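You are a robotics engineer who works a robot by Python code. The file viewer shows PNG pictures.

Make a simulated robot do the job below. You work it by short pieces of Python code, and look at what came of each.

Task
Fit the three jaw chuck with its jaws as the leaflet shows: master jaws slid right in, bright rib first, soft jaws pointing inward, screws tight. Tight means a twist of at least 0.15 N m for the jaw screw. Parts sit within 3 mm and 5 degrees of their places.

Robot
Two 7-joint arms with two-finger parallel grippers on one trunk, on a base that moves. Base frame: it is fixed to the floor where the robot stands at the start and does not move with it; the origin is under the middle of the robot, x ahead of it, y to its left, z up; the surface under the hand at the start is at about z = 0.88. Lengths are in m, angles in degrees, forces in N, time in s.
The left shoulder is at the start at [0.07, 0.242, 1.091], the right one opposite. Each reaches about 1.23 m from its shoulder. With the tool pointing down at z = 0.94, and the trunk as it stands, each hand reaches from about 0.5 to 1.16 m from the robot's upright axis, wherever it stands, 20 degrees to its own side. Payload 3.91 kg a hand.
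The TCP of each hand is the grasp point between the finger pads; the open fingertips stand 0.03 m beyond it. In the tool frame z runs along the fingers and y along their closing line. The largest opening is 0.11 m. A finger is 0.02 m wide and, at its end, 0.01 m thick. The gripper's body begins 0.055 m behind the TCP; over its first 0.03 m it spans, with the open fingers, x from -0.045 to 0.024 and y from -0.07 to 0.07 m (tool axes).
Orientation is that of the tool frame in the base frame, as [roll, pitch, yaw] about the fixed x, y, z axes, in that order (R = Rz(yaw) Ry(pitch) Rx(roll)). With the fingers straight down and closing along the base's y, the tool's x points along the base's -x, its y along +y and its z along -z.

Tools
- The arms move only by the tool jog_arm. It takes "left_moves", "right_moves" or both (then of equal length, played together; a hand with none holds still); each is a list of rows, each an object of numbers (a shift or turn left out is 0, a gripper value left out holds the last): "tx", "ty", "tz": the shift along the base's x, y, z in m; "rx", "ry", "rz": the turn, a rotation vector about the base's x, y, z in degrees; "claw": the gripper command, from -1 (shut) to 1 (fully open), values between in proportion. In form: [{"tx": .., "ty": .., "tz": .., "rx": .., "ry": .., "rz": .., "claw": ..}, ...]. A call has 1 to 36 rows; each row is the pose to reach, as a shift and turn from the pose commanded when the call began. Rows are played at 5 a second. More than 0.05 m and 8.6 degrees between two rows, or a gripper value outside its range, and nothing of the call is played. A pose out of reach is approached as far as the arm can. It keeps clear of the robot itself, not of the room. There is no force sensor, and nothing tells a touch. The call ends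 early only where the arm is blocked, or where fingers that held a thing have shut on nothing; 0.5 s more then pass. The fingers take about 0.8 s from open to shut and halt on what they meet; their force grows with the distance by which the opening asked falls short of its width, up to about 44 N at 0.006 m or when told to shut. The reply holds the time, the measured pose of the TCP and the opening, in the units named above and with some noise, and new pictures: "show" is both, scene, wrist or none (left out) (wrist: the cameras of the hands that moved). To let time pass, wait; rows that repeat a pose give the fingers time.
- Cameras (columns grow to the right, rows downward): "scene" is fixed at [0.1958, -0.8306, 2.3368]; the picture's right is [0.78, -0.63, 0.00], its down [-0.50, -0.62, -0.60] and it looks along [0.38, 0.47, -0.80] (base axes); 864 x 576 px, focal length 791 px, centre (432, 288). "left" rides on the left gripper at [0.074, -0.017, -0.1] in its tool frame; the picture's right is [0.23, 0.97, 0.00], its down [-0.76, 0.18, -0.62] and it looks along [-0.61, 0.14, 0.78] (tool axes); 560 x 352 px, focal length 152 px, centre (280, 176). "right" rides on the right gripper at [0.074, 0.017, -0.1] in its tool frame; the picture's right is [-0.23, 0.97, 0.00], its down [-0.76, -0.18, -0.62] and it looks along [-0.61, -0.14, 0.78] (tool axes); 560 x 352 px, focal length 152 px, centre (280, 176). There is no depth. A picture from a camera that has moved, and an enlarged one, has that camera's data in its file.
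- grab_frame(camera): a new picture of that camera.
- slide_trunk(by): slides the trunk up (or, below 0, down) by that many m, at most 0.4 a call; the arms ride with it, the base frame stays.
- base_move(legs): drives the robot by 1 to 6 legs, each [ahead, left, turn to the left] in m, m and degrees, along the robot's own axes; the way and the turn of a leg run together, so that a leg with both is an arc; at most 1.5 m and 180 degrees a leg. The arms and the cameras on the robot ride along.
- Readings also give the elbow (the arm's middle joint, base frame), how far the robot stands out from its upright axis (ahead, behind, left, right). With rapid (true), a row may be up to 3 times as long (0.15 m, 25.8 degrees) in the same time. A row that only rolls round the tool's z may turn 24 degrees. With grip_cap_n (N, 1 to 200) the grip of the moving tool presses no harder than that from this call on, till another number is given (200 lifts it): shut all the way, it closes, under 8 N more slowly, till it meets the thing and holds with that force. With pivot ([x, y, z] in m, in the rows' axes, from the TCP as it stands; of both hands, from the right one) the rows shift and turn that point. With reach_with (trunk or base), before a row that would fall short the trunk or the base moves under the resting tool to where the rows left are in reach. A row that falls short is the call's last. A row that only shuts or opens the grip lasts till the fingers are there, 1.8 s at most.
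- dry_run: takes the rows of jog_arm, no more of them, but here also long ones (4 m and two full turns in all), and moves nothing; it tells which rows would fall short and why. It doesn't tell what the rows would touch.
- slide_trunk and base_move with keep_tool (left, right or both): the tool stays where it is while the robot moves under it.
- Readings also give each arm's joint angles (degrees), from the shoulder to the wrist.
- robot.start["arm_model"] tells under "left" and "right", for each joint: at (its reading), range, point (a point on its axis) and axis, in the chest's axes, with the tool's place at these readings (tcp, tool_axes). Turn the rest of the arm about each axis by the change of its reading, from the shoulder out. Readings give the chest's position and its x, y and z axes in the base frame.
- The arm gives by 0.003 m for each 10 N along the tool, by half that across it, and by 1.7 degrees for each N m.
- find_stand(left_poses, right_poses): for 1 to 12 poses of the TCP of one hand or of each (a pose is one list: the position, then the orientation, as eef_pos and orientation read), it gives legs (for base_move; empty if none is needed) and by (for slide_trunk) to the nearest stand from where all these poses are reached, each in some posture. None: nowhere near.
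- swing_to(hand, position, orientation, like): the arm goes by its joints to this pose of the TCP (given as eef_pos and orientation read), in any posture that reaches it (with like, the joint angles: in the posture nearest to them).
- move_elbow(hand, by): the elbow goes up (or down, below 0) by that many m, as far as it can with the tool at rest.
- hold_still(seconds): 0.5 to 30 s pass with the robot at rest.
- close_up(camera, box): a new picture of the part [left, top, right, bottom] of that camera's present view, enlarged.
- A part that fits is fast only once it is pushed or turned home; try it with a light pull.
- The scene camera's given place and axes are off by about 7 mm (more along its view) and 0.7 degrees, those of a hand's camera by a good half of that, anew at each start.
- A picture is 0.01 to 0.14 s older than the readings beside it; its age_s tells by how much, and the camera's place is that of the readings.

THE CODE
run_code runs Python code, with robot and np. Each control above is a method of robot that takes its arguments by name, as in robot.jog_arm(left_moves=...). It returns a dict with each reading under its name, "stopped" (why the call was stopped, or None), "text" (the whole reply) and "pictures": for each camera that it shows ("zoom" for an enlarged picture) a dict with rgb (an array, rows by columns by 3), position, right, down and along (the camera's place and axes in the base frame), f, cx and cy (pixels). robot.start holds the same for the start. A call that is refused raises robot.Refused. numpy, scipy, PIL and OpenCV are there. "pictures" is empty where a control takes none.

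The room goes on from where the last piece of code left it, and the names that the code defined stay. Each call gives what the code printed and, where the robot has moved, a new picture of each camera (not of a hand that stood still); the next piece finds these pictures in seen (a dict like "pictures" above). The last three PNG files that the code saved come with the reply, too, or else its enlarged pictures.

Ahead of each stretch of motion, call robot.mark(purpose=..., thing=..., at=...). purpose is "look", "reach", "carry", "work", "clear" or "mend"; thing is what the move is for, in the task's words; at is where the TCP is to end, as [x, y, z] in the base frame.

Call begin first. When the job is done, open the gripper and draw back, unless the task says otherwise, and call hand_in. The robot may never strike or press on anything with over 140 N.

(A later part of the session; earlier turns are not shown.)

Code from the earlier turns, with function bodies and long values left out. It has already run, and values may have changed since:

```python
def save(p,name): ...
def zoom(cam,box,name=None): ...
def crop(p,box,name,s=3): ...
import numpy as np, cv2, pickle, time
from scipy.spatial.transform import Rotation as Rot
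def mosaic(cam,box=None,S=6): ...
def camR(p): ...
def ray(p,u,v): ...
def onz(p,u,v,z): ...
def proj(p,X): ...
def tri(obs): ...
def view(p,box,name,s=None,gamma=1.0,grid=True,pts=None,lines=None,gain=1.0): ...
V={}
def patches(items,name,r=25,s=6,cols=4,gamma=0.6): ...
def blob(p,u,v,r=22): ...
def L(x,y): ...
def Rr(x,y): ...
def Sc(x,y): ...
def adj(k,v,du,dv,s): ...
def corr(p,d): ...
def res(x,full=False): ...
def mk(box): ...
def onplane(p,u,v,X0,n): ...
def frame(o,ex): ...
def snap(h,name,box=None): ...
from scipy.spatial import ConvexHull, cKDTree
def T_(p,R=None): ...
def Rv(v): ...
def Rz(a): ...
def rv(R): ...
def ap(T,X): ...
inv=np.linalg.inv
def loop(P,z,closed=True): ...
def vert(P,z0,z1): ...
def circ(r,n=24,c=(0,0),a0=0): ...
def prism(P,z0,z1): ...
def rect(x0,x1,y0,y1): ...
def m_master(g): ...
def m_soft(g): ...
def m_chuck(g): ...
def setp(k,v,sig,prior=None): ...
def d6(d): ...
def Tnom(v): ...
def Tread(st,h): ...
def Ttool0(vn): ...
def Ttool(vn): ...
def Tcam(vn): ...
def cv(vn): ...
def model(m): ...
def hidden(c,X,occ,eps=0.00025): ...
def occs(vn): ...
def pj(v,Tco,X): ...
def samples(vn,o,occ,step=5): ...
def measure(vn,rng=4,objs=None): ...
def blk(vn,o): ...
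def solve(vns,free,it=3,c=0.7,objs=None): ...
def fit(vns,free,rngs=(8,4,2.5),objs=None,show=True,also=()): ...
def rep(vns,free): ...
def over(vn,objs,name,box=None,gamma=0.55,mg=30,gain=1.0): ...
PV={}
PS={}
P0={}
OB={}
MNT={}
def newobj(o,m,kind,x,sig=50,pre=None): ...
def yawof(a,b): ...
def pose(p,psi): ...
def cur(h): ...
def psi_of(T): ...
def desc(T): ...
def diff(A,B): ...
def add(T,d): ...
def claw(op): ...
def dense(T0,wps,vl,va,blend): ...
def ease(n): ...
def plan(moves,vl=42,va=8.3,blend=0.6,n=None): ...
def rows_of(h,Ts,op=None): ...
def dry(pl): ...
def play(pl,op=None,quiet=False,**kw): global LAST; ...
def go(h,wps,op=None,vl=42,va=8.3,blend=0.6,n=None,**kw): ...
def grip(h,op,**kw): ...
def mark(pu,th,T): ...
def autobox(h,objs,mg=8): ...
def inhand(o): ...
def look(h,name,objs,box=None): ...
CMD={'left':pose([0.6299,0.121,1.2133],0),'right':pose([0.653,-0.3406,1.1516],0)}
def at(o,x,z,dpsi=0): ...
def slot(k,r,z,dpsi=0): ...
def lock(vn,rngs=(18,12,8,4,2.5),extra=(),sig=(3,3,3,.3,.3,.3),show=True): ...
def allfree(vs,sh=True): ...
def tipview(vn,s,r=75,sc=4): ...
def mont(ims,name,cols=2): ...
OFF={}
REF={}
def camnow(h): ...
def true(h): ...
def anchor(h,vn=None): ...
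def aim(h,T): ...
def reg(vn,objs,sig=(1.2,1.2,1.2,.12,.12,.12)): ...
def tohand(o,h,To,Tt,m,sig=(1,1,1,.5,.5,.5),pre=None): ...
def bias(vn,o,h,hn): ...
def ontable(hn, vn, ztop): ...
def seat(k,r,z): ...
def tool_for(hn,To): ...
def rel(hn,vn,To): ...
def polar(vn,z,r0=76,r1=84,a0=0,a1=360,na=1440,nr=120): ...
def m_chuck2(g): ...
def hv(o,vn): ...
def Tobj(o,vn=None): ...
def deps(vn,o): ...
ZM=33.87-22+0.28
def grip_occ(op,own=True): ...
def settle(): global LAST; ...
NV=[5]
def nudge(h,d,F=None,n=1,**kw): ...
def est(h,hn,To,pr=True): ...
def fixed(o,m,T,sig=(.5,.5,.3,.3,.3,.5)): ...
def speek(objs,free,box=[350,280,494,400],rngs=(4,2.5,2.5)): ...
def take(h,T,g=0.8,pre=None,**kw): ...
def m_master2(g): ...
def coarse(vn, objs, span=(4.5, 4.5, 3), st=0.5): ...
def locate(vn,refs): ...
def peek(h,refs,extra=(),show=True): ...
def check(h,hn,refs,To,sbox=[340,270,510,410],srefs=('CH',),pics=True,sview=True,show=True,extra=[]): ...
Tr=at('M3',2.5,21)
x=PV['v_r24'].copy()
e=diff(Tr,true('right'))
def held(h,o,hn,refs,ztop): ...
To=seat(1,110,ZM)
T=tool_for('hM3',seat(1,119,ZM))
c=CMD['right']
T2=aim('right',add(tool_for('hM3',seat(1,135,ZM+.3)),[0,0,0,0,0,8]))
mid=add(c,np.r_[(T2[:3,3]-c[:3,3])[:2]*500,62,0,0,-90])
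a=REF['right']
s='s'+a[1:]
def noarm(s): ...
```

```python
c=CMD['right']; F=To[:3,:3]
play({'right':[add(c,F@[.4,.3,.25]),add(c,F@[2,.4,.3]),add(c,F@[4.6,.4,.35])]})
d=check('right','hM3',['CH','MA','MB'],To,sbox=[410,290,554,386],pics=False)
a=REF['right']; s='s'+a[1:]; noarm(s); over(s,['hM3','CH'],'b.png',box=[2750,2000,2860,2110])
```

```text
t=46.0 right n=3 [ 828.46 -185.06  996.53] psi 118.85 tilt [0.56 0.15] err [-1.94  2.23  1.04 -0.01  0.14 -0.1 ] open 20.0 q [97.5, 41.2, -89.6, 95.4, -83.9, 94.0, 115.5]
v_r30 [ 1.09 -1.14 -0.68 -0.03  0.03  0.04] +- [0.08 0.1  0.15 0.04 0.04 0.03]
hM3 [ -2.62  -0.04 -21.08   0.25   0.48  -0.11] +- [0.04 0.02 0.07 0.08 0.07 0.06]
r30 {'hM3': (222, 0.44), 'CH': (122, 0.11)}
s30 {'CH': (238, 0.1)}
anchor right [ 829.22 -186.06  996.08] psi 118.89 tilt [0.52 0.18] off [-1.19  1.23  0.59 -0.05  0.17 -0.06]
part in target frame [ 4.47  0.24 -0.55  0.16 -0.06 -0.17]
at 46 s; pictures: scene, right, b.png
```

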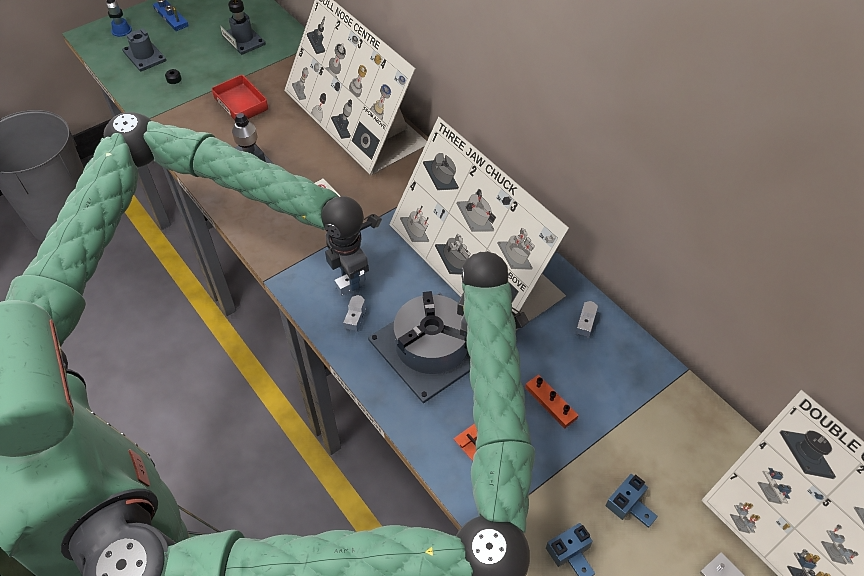

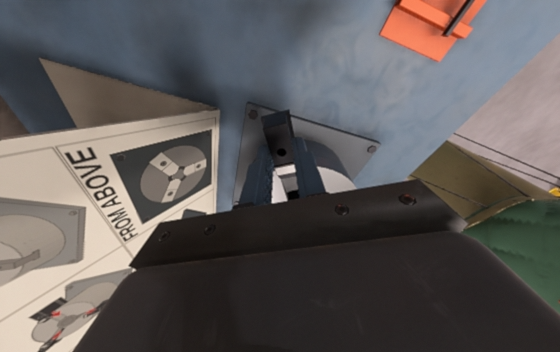

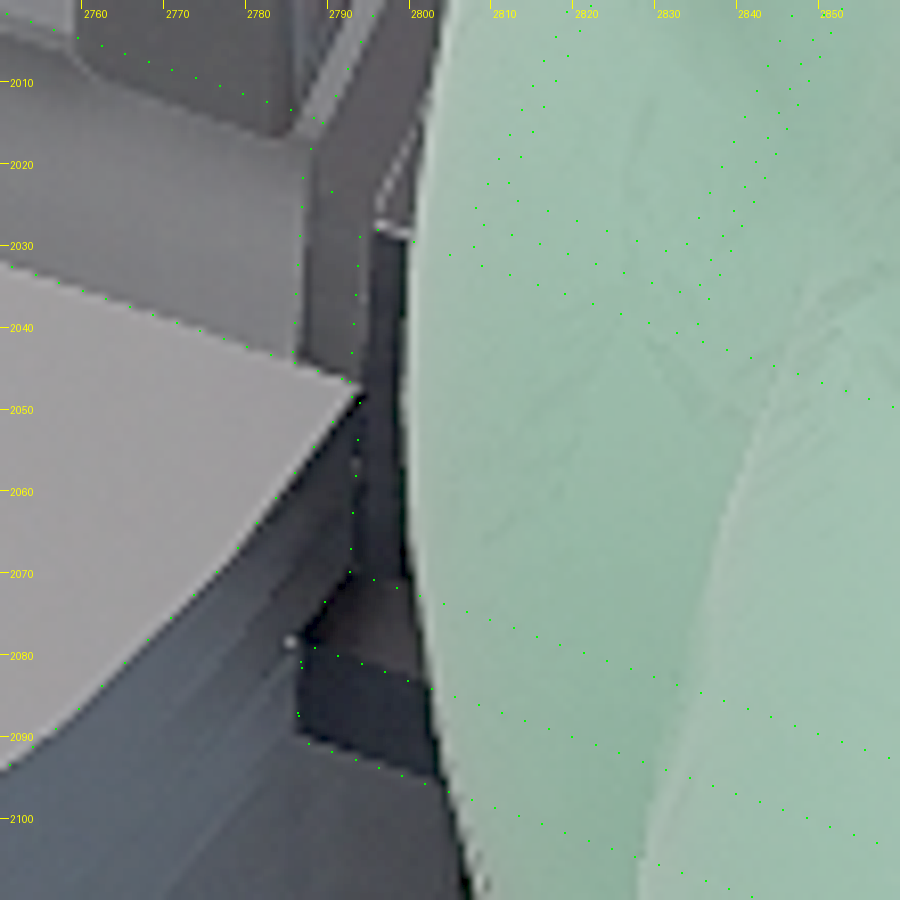

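```python
c=CMD['right']
play({'right':[add(c,np.r_[F@[x,-.15,.3],0,0,.1]) for x in(3,10,20,30,40,48,52,53.3)]})
d=check('right','hM3',['CH','MA','MB'],seat(1,55,ZM),sview=False)
```

```text
t=47.8 right n=8 [ 803.29 -140.99  997.34] psi 118.79 tilt [0.27 0.1 ] err [-1.44 -0.42  1.55 -0.29  0.09 -0.26] open 20.0 q [97.5, 38.9, -89.2, 98.5, -83.7, 94.0, 121.0]
v_r31 [ 1.95 -0.91 -0.28 -0.08  0.06  0.09] +- [0.03 0.02 0.04 0.03 0.02 0.02]
hM3 [ -2.66  -0.03 -21.04   0.25   0.51  -0.09] +- [0.04 0.02 0.07 0.09 0.07 0.06]
r31 {'hM3': (217, 0.43), 'CH': (370, 0.12)}
anchor right [ 804.53 -141.39  996.51] psi 118.88 tilt [0.19 0.16] off [-0.2  -0.82  0.72 -0.38  0.15 -0.17]
part in target frame [ 0.36  0.28 -0.08  0.3   0.27 -0.16]
at 48 s; pictures: scene, right, a.png
```

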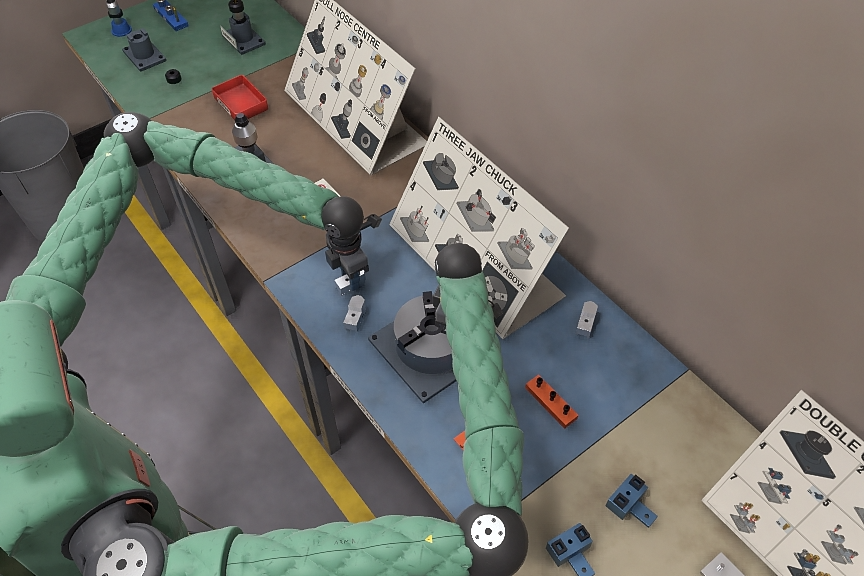

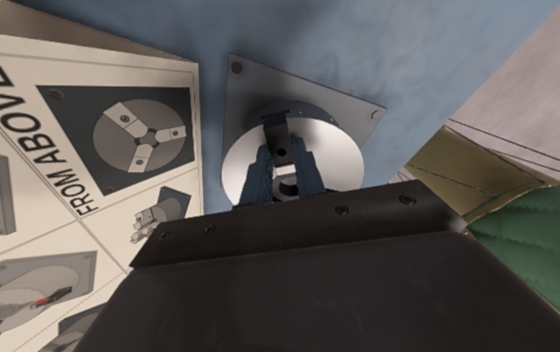

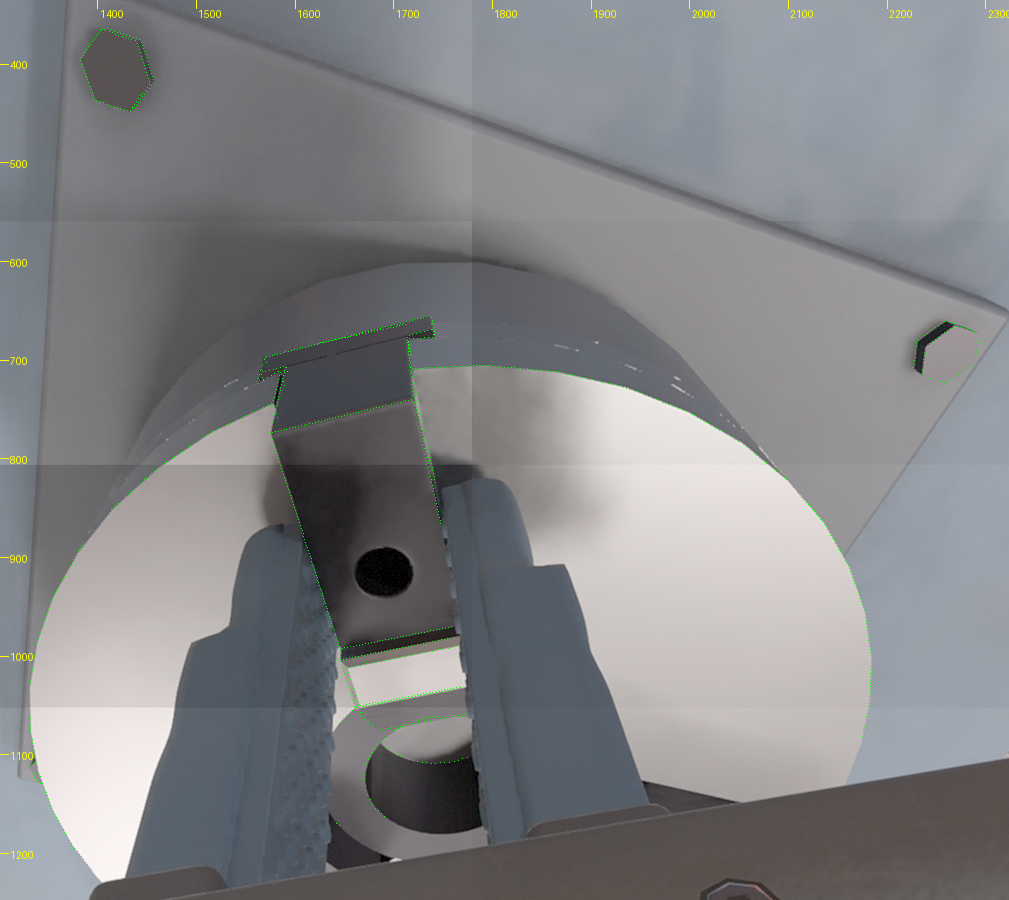

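```python
S=cv('s0'); zt=PV['zt'][0]/1000
a=onz(S,*Sc(649,397),zt); b=onz(S,*Sc(869,247),zt); a2=onz(S,389*6,226*6,zt); top=onplane(S,568*6,228*6,a,np.array([0.0,1,0])); print(a,b,a2,top)
LEAF=np.array([a,b,top,a+(a2-a),b+(a2-a),top+(a2-a)]); LEQ=ConvexHull(LEAF).equations
print('bench back',onz(S,*Sc(1044,277),zt),onz(S,*Sc(835,92),zt))
def handpts(op):
    P=[]
    for A in grip_occ(op,False):
        P+=[A,(A[:,None]+A[None]).reshape(-1,3)/2]
    return np.concatenate(P)
def leafgap(Ts,op):
    P=handpts(op); return [round(float((ap(T,P)@LEQ[:,:3].T+LEQ[:,3]).max(1).min()*1000)) for T in Ts],[round(float(ap(T,P)[:,0].max()*1000)) for T in Ts]
def lean(T,a): return T@T_([0,0,0],Rv([0,a,0]))
Tg=lean(at('S3',7,16,180),18); print(desc(Tg),Tg[:3,2])
OFF['right']=np.array([-2,1,.5,0,0,0.])
c=add(CMD['right'],F@[-1,0,0])
wp=[add(c,[0,0,40]),pose([.9,-.275,1.045],155),aim('right',add(Tg,[-22,-14,70])),aim('right',Tg@T_([0,0,-.035])),aim('right',Tg)]
pl=plan({'right':wp}); print(leafgap(pl['right'],.055)); dry(pl)
Tp=lean(slot(1,48,50,180),18)
dry({'right':wp+[wp[2],add(lean(slot(1,150,100,150),18),[0,0,0]),Tp]})
```

```text
[ 0.9139 -0.1766  0.8793] [ 1.1042 -0.1792  0.8793] [0.9166 0.243  0.8793] [ 1.0632 -0.1766  1.14  ]
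bench back [ 1.1757 -0.2675  0.8793] [ 1.1787 -0.0705  0.8793]
[1080.88 -263.54  922.  ] psi -148.06 tilt [  9.52 -15.27] [ 0.2622  0.1635 -0.9511]
([112, 117, 103, 87, 73, 62, 58, 51, 39, 32, 32, 33, 32, 32, 26, 23], [889, 899, 928, 956, 982, 1006, 1025, 1041, 1055, 1075, 1097, 1116, 1134, 1149, 1159, 1163])
every row is in reach
every row is in reach
at 48 s; pictures: scene
```

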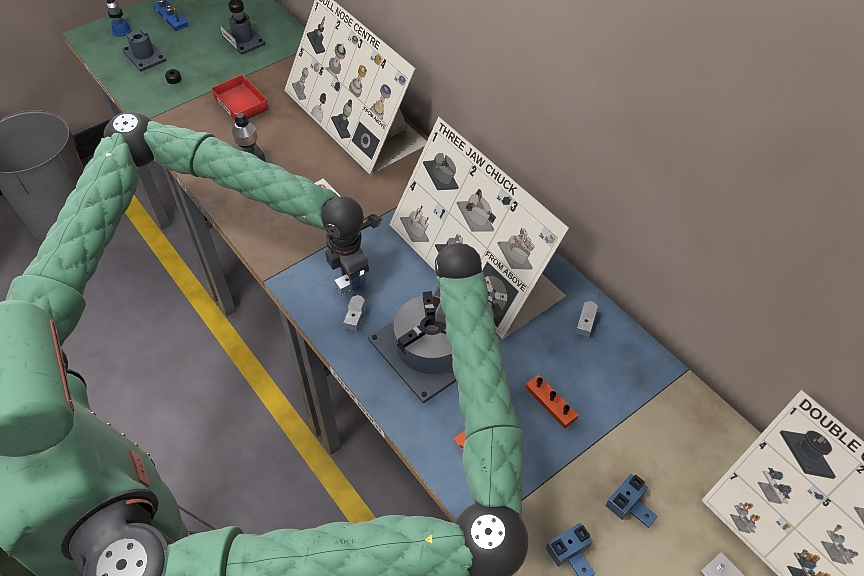

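```python
mark('clear','master jaw',wp[0])
play({'right':[c,c]},{'right':[None,.055]},quiet=True)
HS=PV['shS'][0]
def onM(o,dz=0): 
    T=Tobj(o); return T_(T[:3,3]+[0,0,(HS+dz)/1000],Rz(PV[o][5]))
Tl=tool_for('hS1',onM('MB',13)); OFF['left']=np.array([-1.2,1.2,.8,0,0,-.2]); cl=CMD['left']
mark('carry','soft jaws',Tl)
mid=pose([.765,.07,1.03],116)
pl=plan({'right':wp,'left':[add(cl,[0,0,45,0,0,-5]),mid,aim('left',add(Tl,[0,3,14,0,0,3])),aim('left',Tl)]})
print(leafgap(pl['left'],.03)[0],[round(np.linalg.norm(a[:3,3]-b[:3,3])*1000) for a,b in zip(pl['left'],pl['right'])])
play(pl)
fixed('MC','master',seat(1,55,ZM-.1))
d=check('left','hS1',['CH','MA','MC'],onM('MB'),sbox=[360,275,504,371],srefs=['CH','MA','MB','MC'],extra=['MC']); rel('MC',None,seat(1,55,ZM))
a=peek('right',['S3']); print(diff(true('right'),Tg)); over(a,['S3'],'c.png',mg=100)
```

```text
[132, 143, 146, 148, 152, 158, 164, 165, 162, 158, 154, 149, 144, 139, 134, 128] [307, 314, 332, 353, 374, 393, 395, 391, 385, 378, 373, 370, 368, 364, 362, 362]
t=53.5 right n=16 [1080.23 -264.14  923.21] psi -148.19 tilt [  9.76 -15.31] err [-2.64  0.4   1.7   0.27 -0.02 -0.06] open 54.7 q [89.9, 30.4, -86.1, 57.2, -90.7, 74.5, -5.4]
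t=53.5 left n=16 [ 805.79  -54.66 1028.18] psi 59.27 tilt [ 0.05 -0.22] err [ 0.66  2.18  2.78 -0.01 -0.05  0.11] open 29.6 q [100.6, 20.8, -89.5, 89.8, -80.9, 93.9, -51.3]
v_l32 [-1.54 -1.54  0.61 -0.04  0.05 -0.23] +- [0.02 0.03 0.03 0.02 0.02 0.01]
hS1 [  7.84  -0.18 -16.09  -0.06  -0.12 179.99] +- [0.03 0.03 0.05 0.05 0.04 0.04]
MC [ 805.93 -144.01  975.43   -0.74    0.15  118.83] +- [0.02 0.02 0.08 0.07 0.12 0.05]
l32 {'hS1': (255, 0.19), 'CH': (666, 0.09), 'MA': (325, 0.31), 'MC': (246, 0.3)}
s32 {'CH': (302, 0.08), 'MA': (109, 0.45), 'MB': (20, 0.8), 'MC': (106, 0.25), 'hS1': (52, 0.2)}
anchor left [ 804.95  -55.85 1028.66] psi 59.04 tilt [ 0.01 -0.17] off [-0.18  0.98  3.27 -0.05  0.   -0.11]
part in target frame [-0.27  0.95 15.57  0.08 -0.02  0.18]
part in target frame [-0.04  0.34 -0.1  -0.74  0.15 -0.12]
v_r33 [ 1.87  0.5  -0.56  0.02 -0.06 -0.07] +- [0.03 0.03 0.11 0.07 0.05 0.06]
r33 {'S3': (154, 0.25)}
anchor right [1081.04 -263.78  922.45] psi -148.26 tilt [  9.76 -15.38] off [-1.84  0.76  0.95  0.29 -0.07 -0.13]
[ 0.1611 -0.2416  0.4516  0.2874 -0.0716 -0.1342]
at 54 s; pictures: scene, right, left, a.png, b.png, c.png
```

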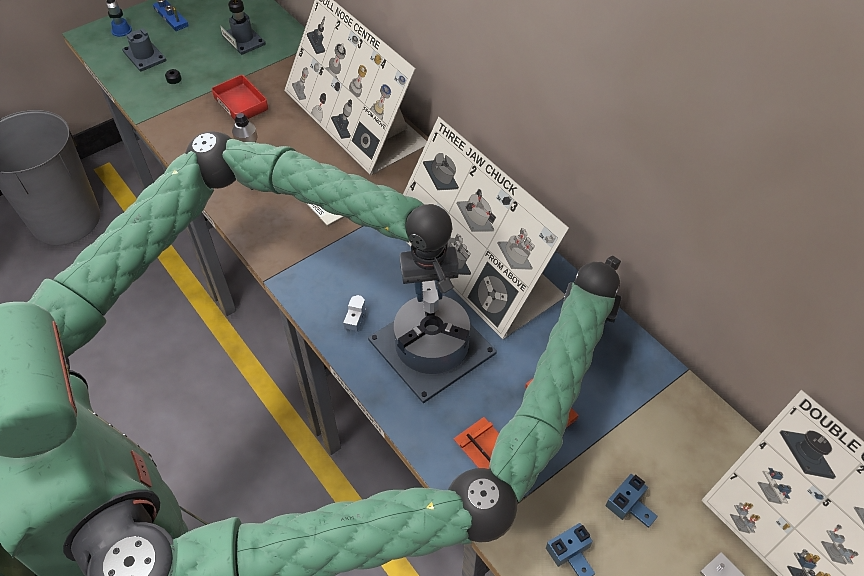

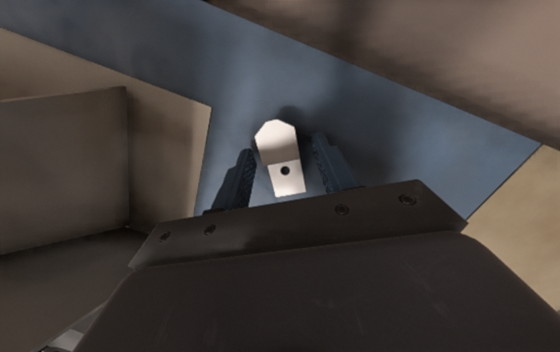

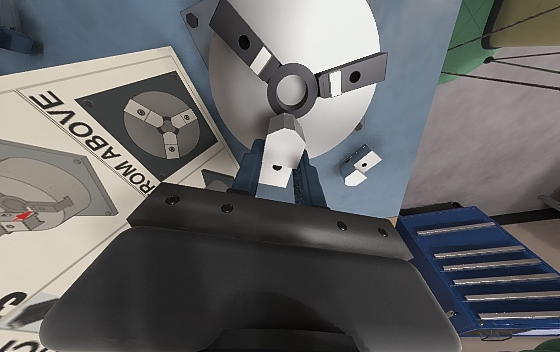

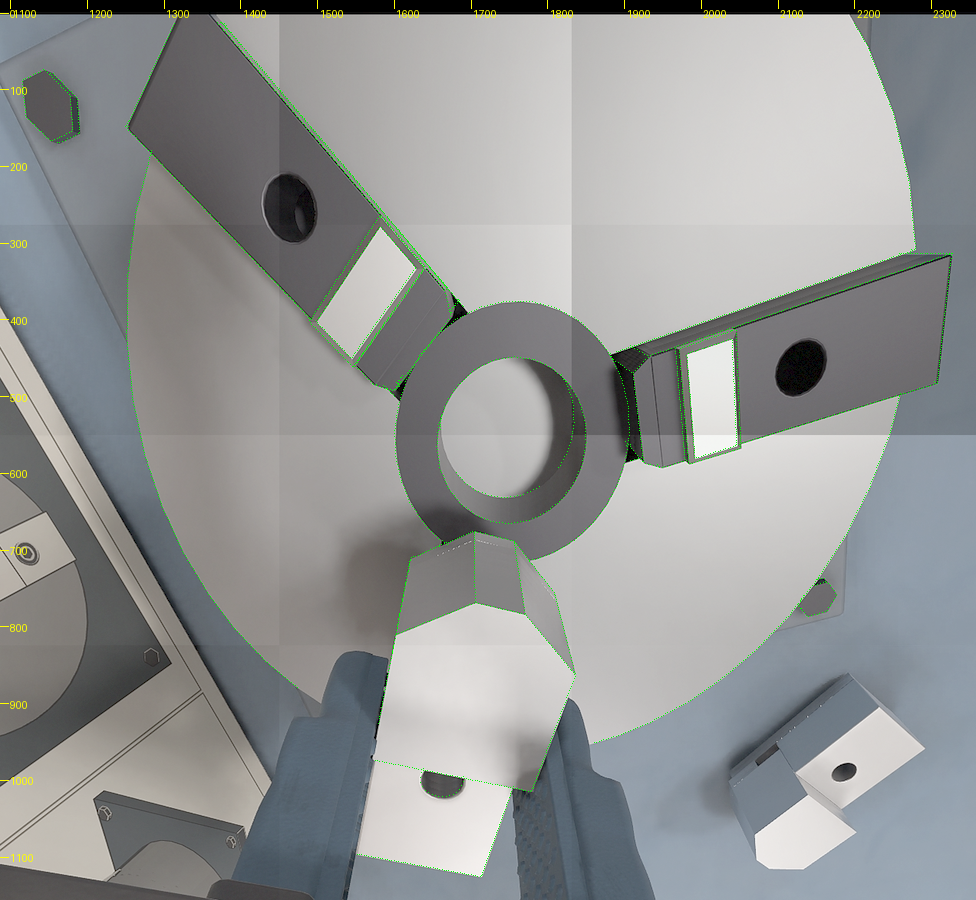

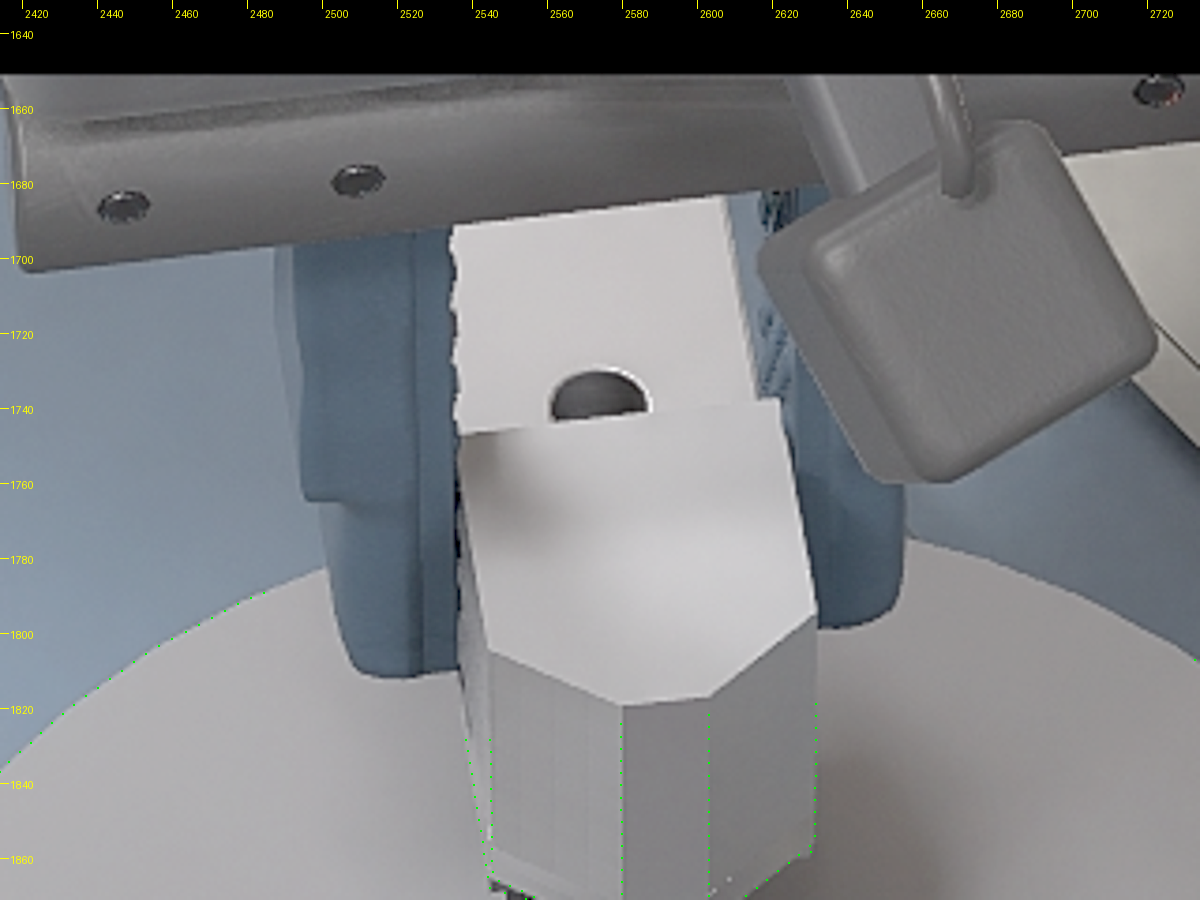

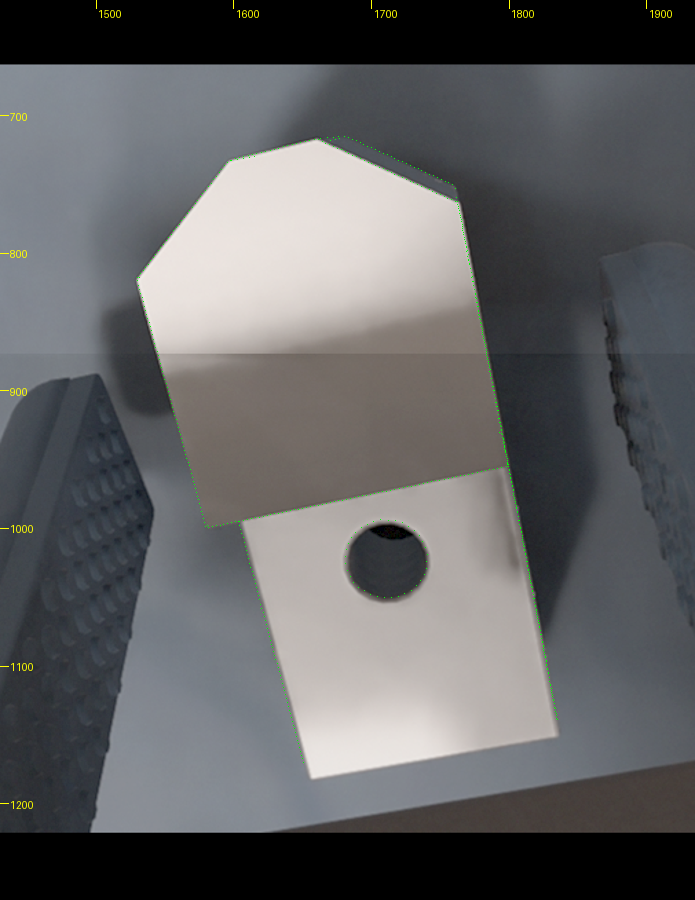

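```python
To=onM('MB'); F=To[:3,:3]; c=CMD['left']; mark('carry','soft jaw',tool_for('hS1',To))
play({'left':[add(c,np.r_[F@[.1,-.6,-3],0,0,-.1]),add(c,np.r_[F@[.2,-.8,-5.5],0,0,-.15])],'right':[CMD['right']]*2},{'right':0})
d=check('left','hS1',['CH','MA','MC'],To,sview=False,pics=False)
grab=robot.grab_frame(camera='right'); over(REF['left'],['hS1','CH'],'a.png')
```

```text
t=54.4 left n=2 [ 804.21  -55.   1021.84] psi 59.26 tilt [ 0.06 -0.23] err [-0.13  1.59  1.94  0.   -0.06  0.26] open 29.6 q [100.2, 20.9, -89.7, 90.1, -81.3, 93.6, -51.2]
t=54.4 right n=2 [1079.75 -264.21  923.12] psi -148.23 tilt [  9.82 -15.28] err [-3.13  0.33  1.61  0.33  0.02 -0.08] open 29.6 q [89.9, 30.5, -86.1, 57.3, -90.6, 74.5, -5.3]
v_l34 [-0.37 -1.23  0.77 -0.05  0.06 -0.22] +- [0.02 0.02 0.02 0.01 0.01 0.01]
hS1 [  7.83  -0.19 -16.06  -0.06  -0.12 179.96] +- [0.03 0.03 0.05 0.05 0.04 0.04]
l34 {'hS1': (253, 0.19), 'CH': (674, 0.1), 'MA': (330, 0.3), 'MC': (239, 0.35)}
anchor left [ 804.25  -55.52 1021.74] psi 59.05 tilt [ 0.01 -0.17] off [-0.1   1.06  1.85 -0.05  0.    0.04]
part in target frame [-0.17  0.18  8.67  0.07 -0.03  0.16]
at 54 s; pictures: scene, right, left, a.png
```

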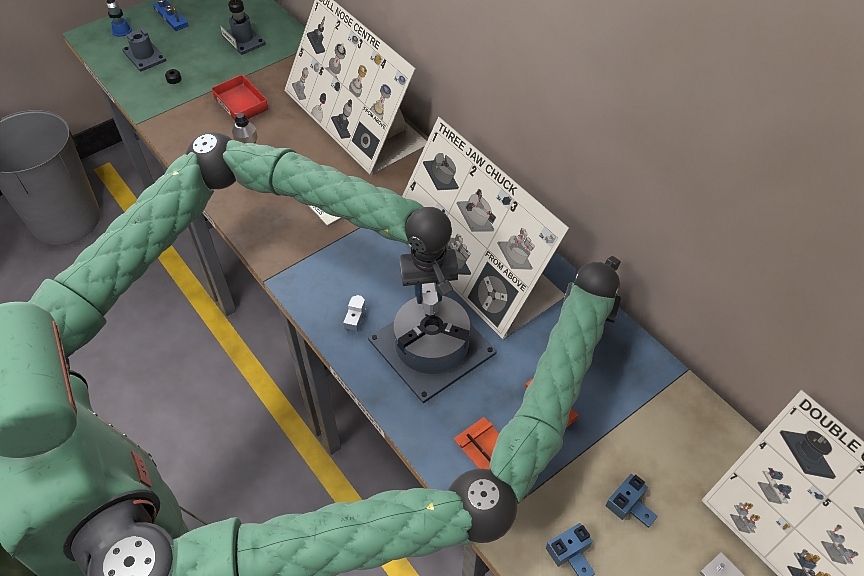

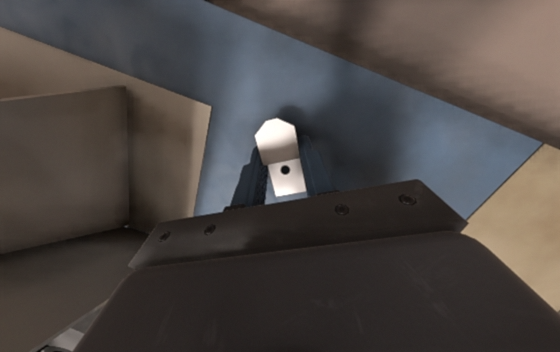

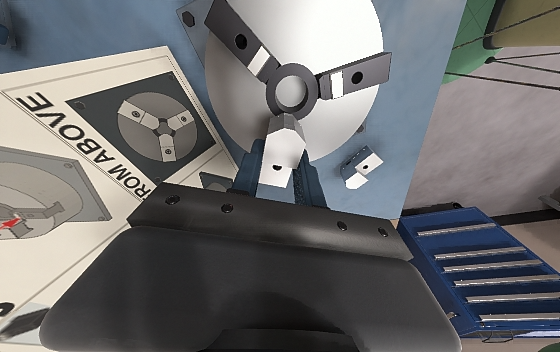

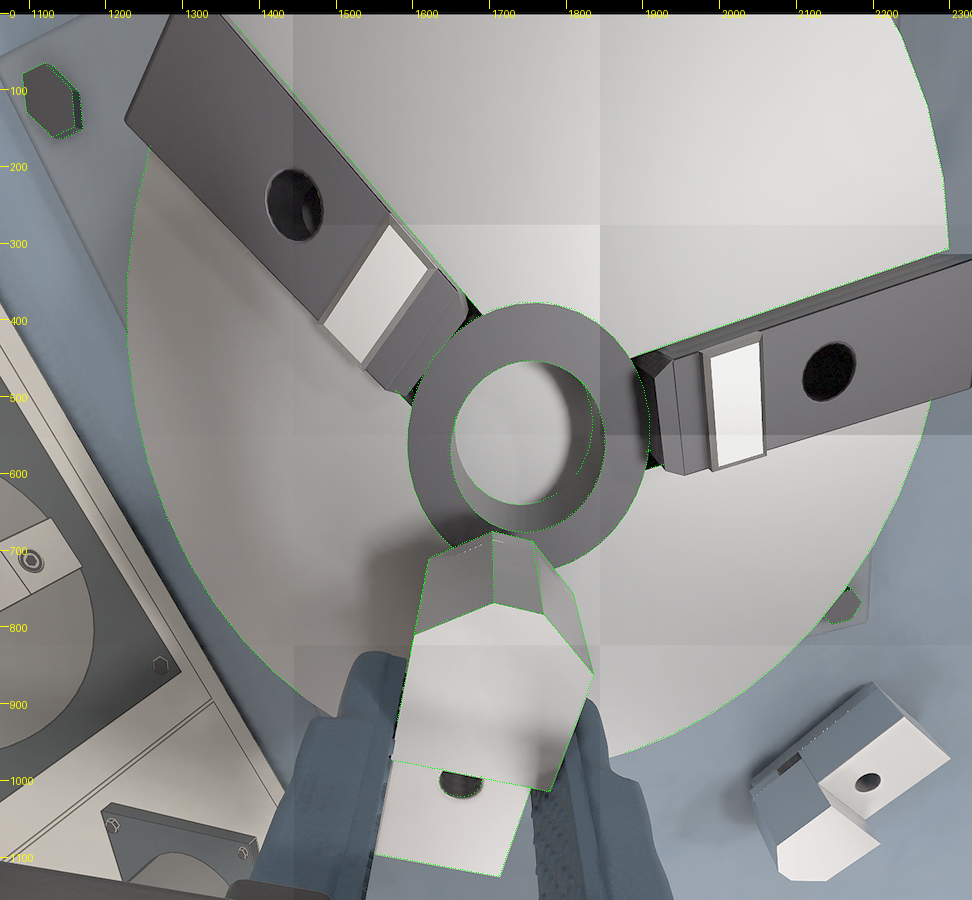

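```python
c=CMD['left']
play({'left':[add(c,F@[.15,-.15,-z]) for z in(2.5,5.5,8.5,11)]})
d=check('left','hS1',['CH','MA','MC'],To,sbox=[360,275,504,371],srefs=['CH','MA','MB','MC'])
```

```text
t=55.5 left n=4 [ 803.59  -55.01 1012.81] psi 59.27 tilt [ 0.16 -0.27] err [-0.55  1.63  3.91  0.1  -0.1   0.26] open 29.6 q [99.7, 20.8, -89.9, 90.2, -81.8, 93.2, -51.1]
v_l35 [ 0.7  -2.    1.09 -0.07  0.07 -0.23] +- [0.02 0.02 0.02 0.01 0.01 0.01]
hS1 [  7.83  -0.17 -16.08  -0.08  -0.12 179.96] +- [0.03 0.03 0.05 0.05 0.04 0.04]
l35 {'hS1': (253, 0.19), 'CH': (695, 0.11), 'MA': (343, 0.35), 'MC': (241, 0.38)}
s35 {'CH': (285, 0.08), 'MA': (114, 0.45), 'MC': (106, 0.29), 'hS1': (49, 0.16)}
anchor left [ 803.97  -56.12 1013.1 ] psi 59.04 tilt [ 0.09 -0.19] off [-0.16  0.52  4.21  0.03 -0.02  0.03]
part in target frame [0.46 0.24 0.02 0.04 0.05 0.15]
at 56 s; pictures: scene, left, a.png, b.png
```

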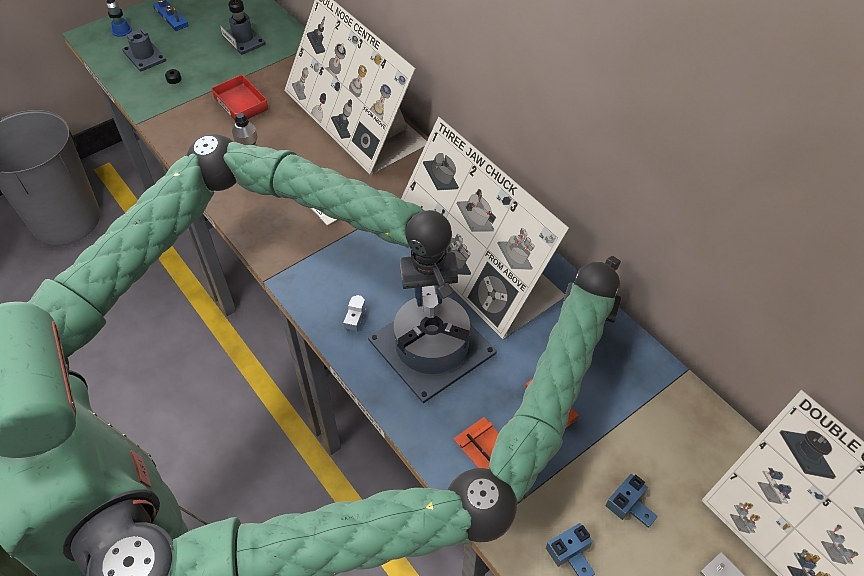

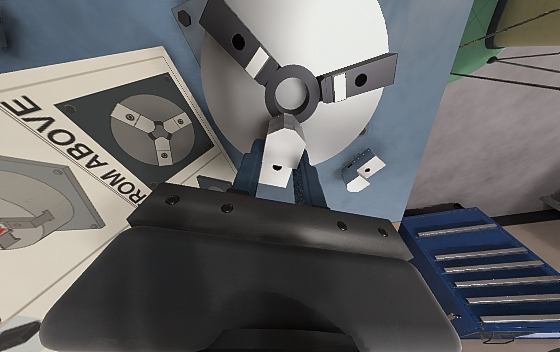

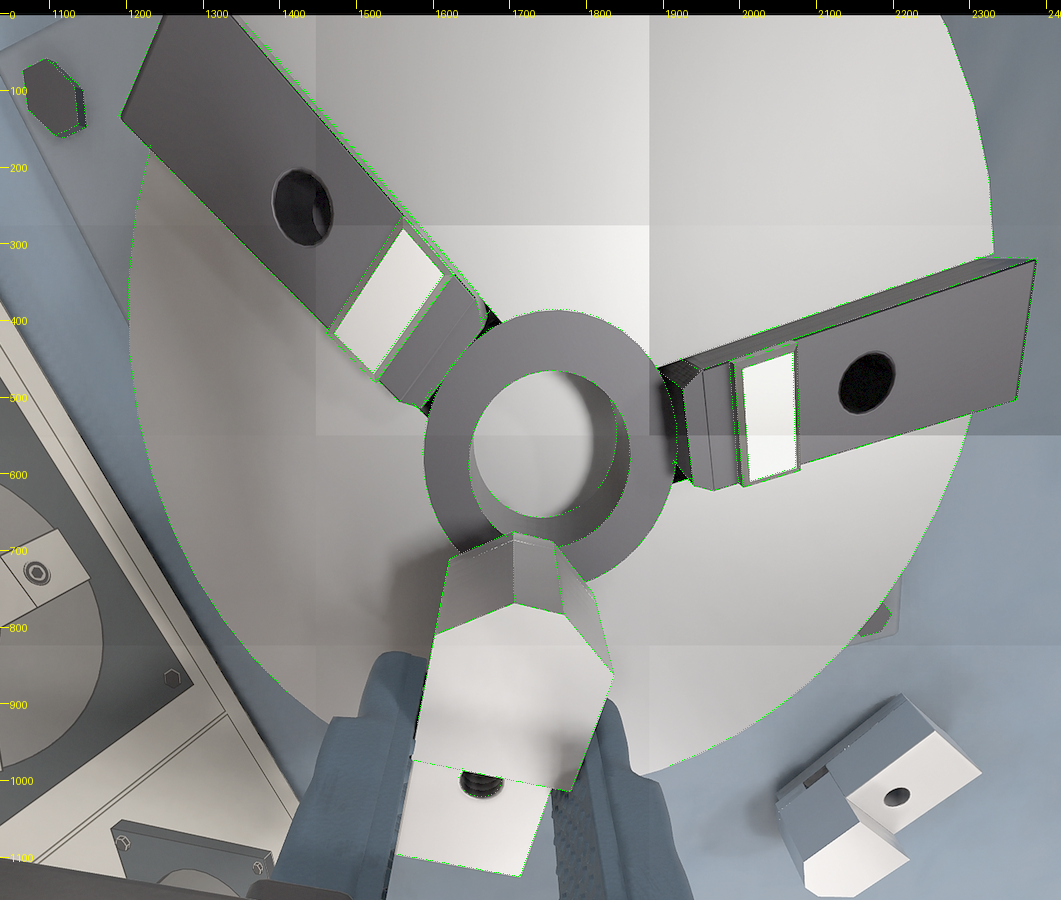

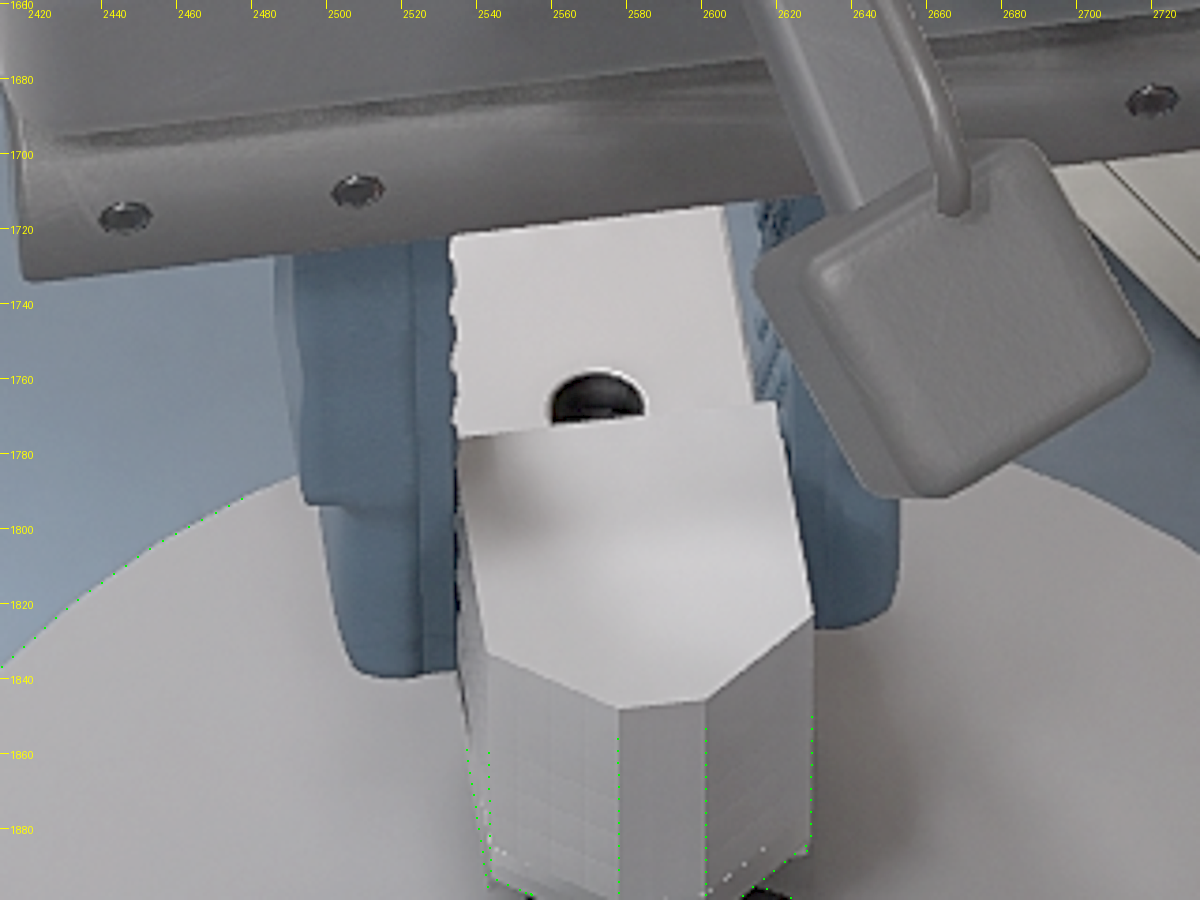

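```python
NV[0]+=1; a='r'+str(NV[0]); tohand('hS3','right',Tobj('S3'),Ttool('r33'),'soft',sig=(1,1,.6,.1,.1,.3)); look('right',a,['hS3']); fit([a],['hS3'],(8,4,2.5,2.5)); P0['hS3']=PV['hS3'].copy(); PS['hS3']=np.array([.2,.2,.3,.1,.1,.1])
fixed('SB','soft',Tobj('hS1',REF['left']))
c=add(CMD['left'],[0,0,2]); mark('clear','soft jaw',add(c,[0,0,45]))
play({'left':[c,c]},{'left':[None,.055]},quiet=True)
OFF['left']=np.array([-.8,1.,1.,0,0,-.1]); OFF['right']=np.array([-1,1,1.8,0,.1,-.05])
Tl=at('S2',8,16); Tr=tool_for('hS3',onM('MC',13)); cr=CMD['right']; mark('carry','soft jaw',Tr)
wl=[add(c,[0,0,48]),aim('left',add(Tl,[15,-10,120,0,0,2])),aim('left',add(Tl,[0,0,45])),aim('left',Tl)]
wr=[add(cr,[-6,-5,40]),add(cr,[-60,-20,95,0,0,15]),add(cr,[-180,5,135,0,0,55]),aim('right',add(Tr,[3,-5,16,0,0,-3])),aim('right',Tr)]
pl=plan({'left':wl,'right':wr}); print(leafgap(pl['right'],.03)[0],[round(np.linalg.norm(a[:3,3]-b[:3,3])*1000) for a,b in zip(pl['left'],pl['right'])])
assert min(leafgap(pl['right'],.03)[0])>15
play(pl)
d=check('right','hS3',['CH','MA','SB'],onM('MC'),sbox=[380,275,524,371],srefs=['CH','MA','SB','MC'],extra=['SB']); rel('SB',None,onM('MB'))
a=peek('left',['S2','CH','MA']); print(diff(true('left'),Tl)); over(a,['S2','CH','MA'],'c.png')
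```

```text
hS3 [  11.14    0.27  -13.46   -0.14   18.3  -179.39] +- [0.04 0.03 0.1  0.09 0.07 0.06]
r36 {'hS3': (160, 0.28)}
[25, 30, 26, 27, 45, 53, 56, 71, 61, 79, 92, 110, 120, 118] [357, 351, 345, 348, 354, 360, 368, 374, 369, 343, 314, 285, 264, 256]
t=59.9 left n=14 [691.35  71.76 922.02] psi 36.44 tilt [0.11 0.08] err [-2.62  4.15  1.02  0.11  0.08  0.27] open 54.9 q [94.2, 37.9, -91.8, 113.4, -87.1, 89.3, -68.1]
t=59.9 right n=14 [ 800.73 -137.   1025.38] psi -61.80 tilt [16.1   8.73] err [-3.03  2.5   0.84  0.14 -0.11 -0.1 ] open 29.6 q [90.6, 40.3, -77.6, 94.9, -72.5, 93.9, -61.1]
v_r37 [ 1.09  0.32 -0.71  0.09 -0.1  -0.13] +- [0.03 0.03 0.03 0.02 0.02 0.01]
hS3 [  11.21    0.23  -13.38   -0.09   18.35 -179.48] +- [0.03 0.03 0.08 0.08 0.07 0.05]
SB [ 808.14  -49.49  997.07    0.06    0.06 -121.01] +- [0.03 0.03 0.06 0.08 0.06 0.05]
r37 {'hS3': (164, 0.25), 'CH': (586, 0.12), 'MA': (264, 0.35), 'SB': (241, 0.35)}
s37 {'CH': (197, 0.08), 'MA': (113, 0.46), 'SB': (124, 0.13), 'MC': (4, 0.28), 'hS3': (35, 0.19)}
anchor right [ 801.86 -137.47 1024.06] psi -61.89 tilt [16.21  8.6 ] off [-1.91  2.03 -0.49  0.23 -0.21 -0.23]
part in target frame [ 1.26  0.25 10.76 -0.3   0.01 -0.25]
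part in target frame [0.51 0.2  0.05 0.06 0.07 0.14]
v_l38 [ 0.94 -1.91  0.51 -0.01  0.05 -0.18] +- [0.02 0.02 0.03 0.03 0.01 0.02]
l38 {'S2': (210, 0.49), 'CH': (244, 0.15)}
anchor left [692.14  70.41 921.86] psi 36.27 tilt [0.1  0.13] off [-1.83  2.8   0.85  0.1   0.13  0.09]
[-1.0276  1.8006 -0.147   0.0959  0.1255  0.1926]
at 60 s; pictures: scene, right, left, a.png, b.png, c.png
```

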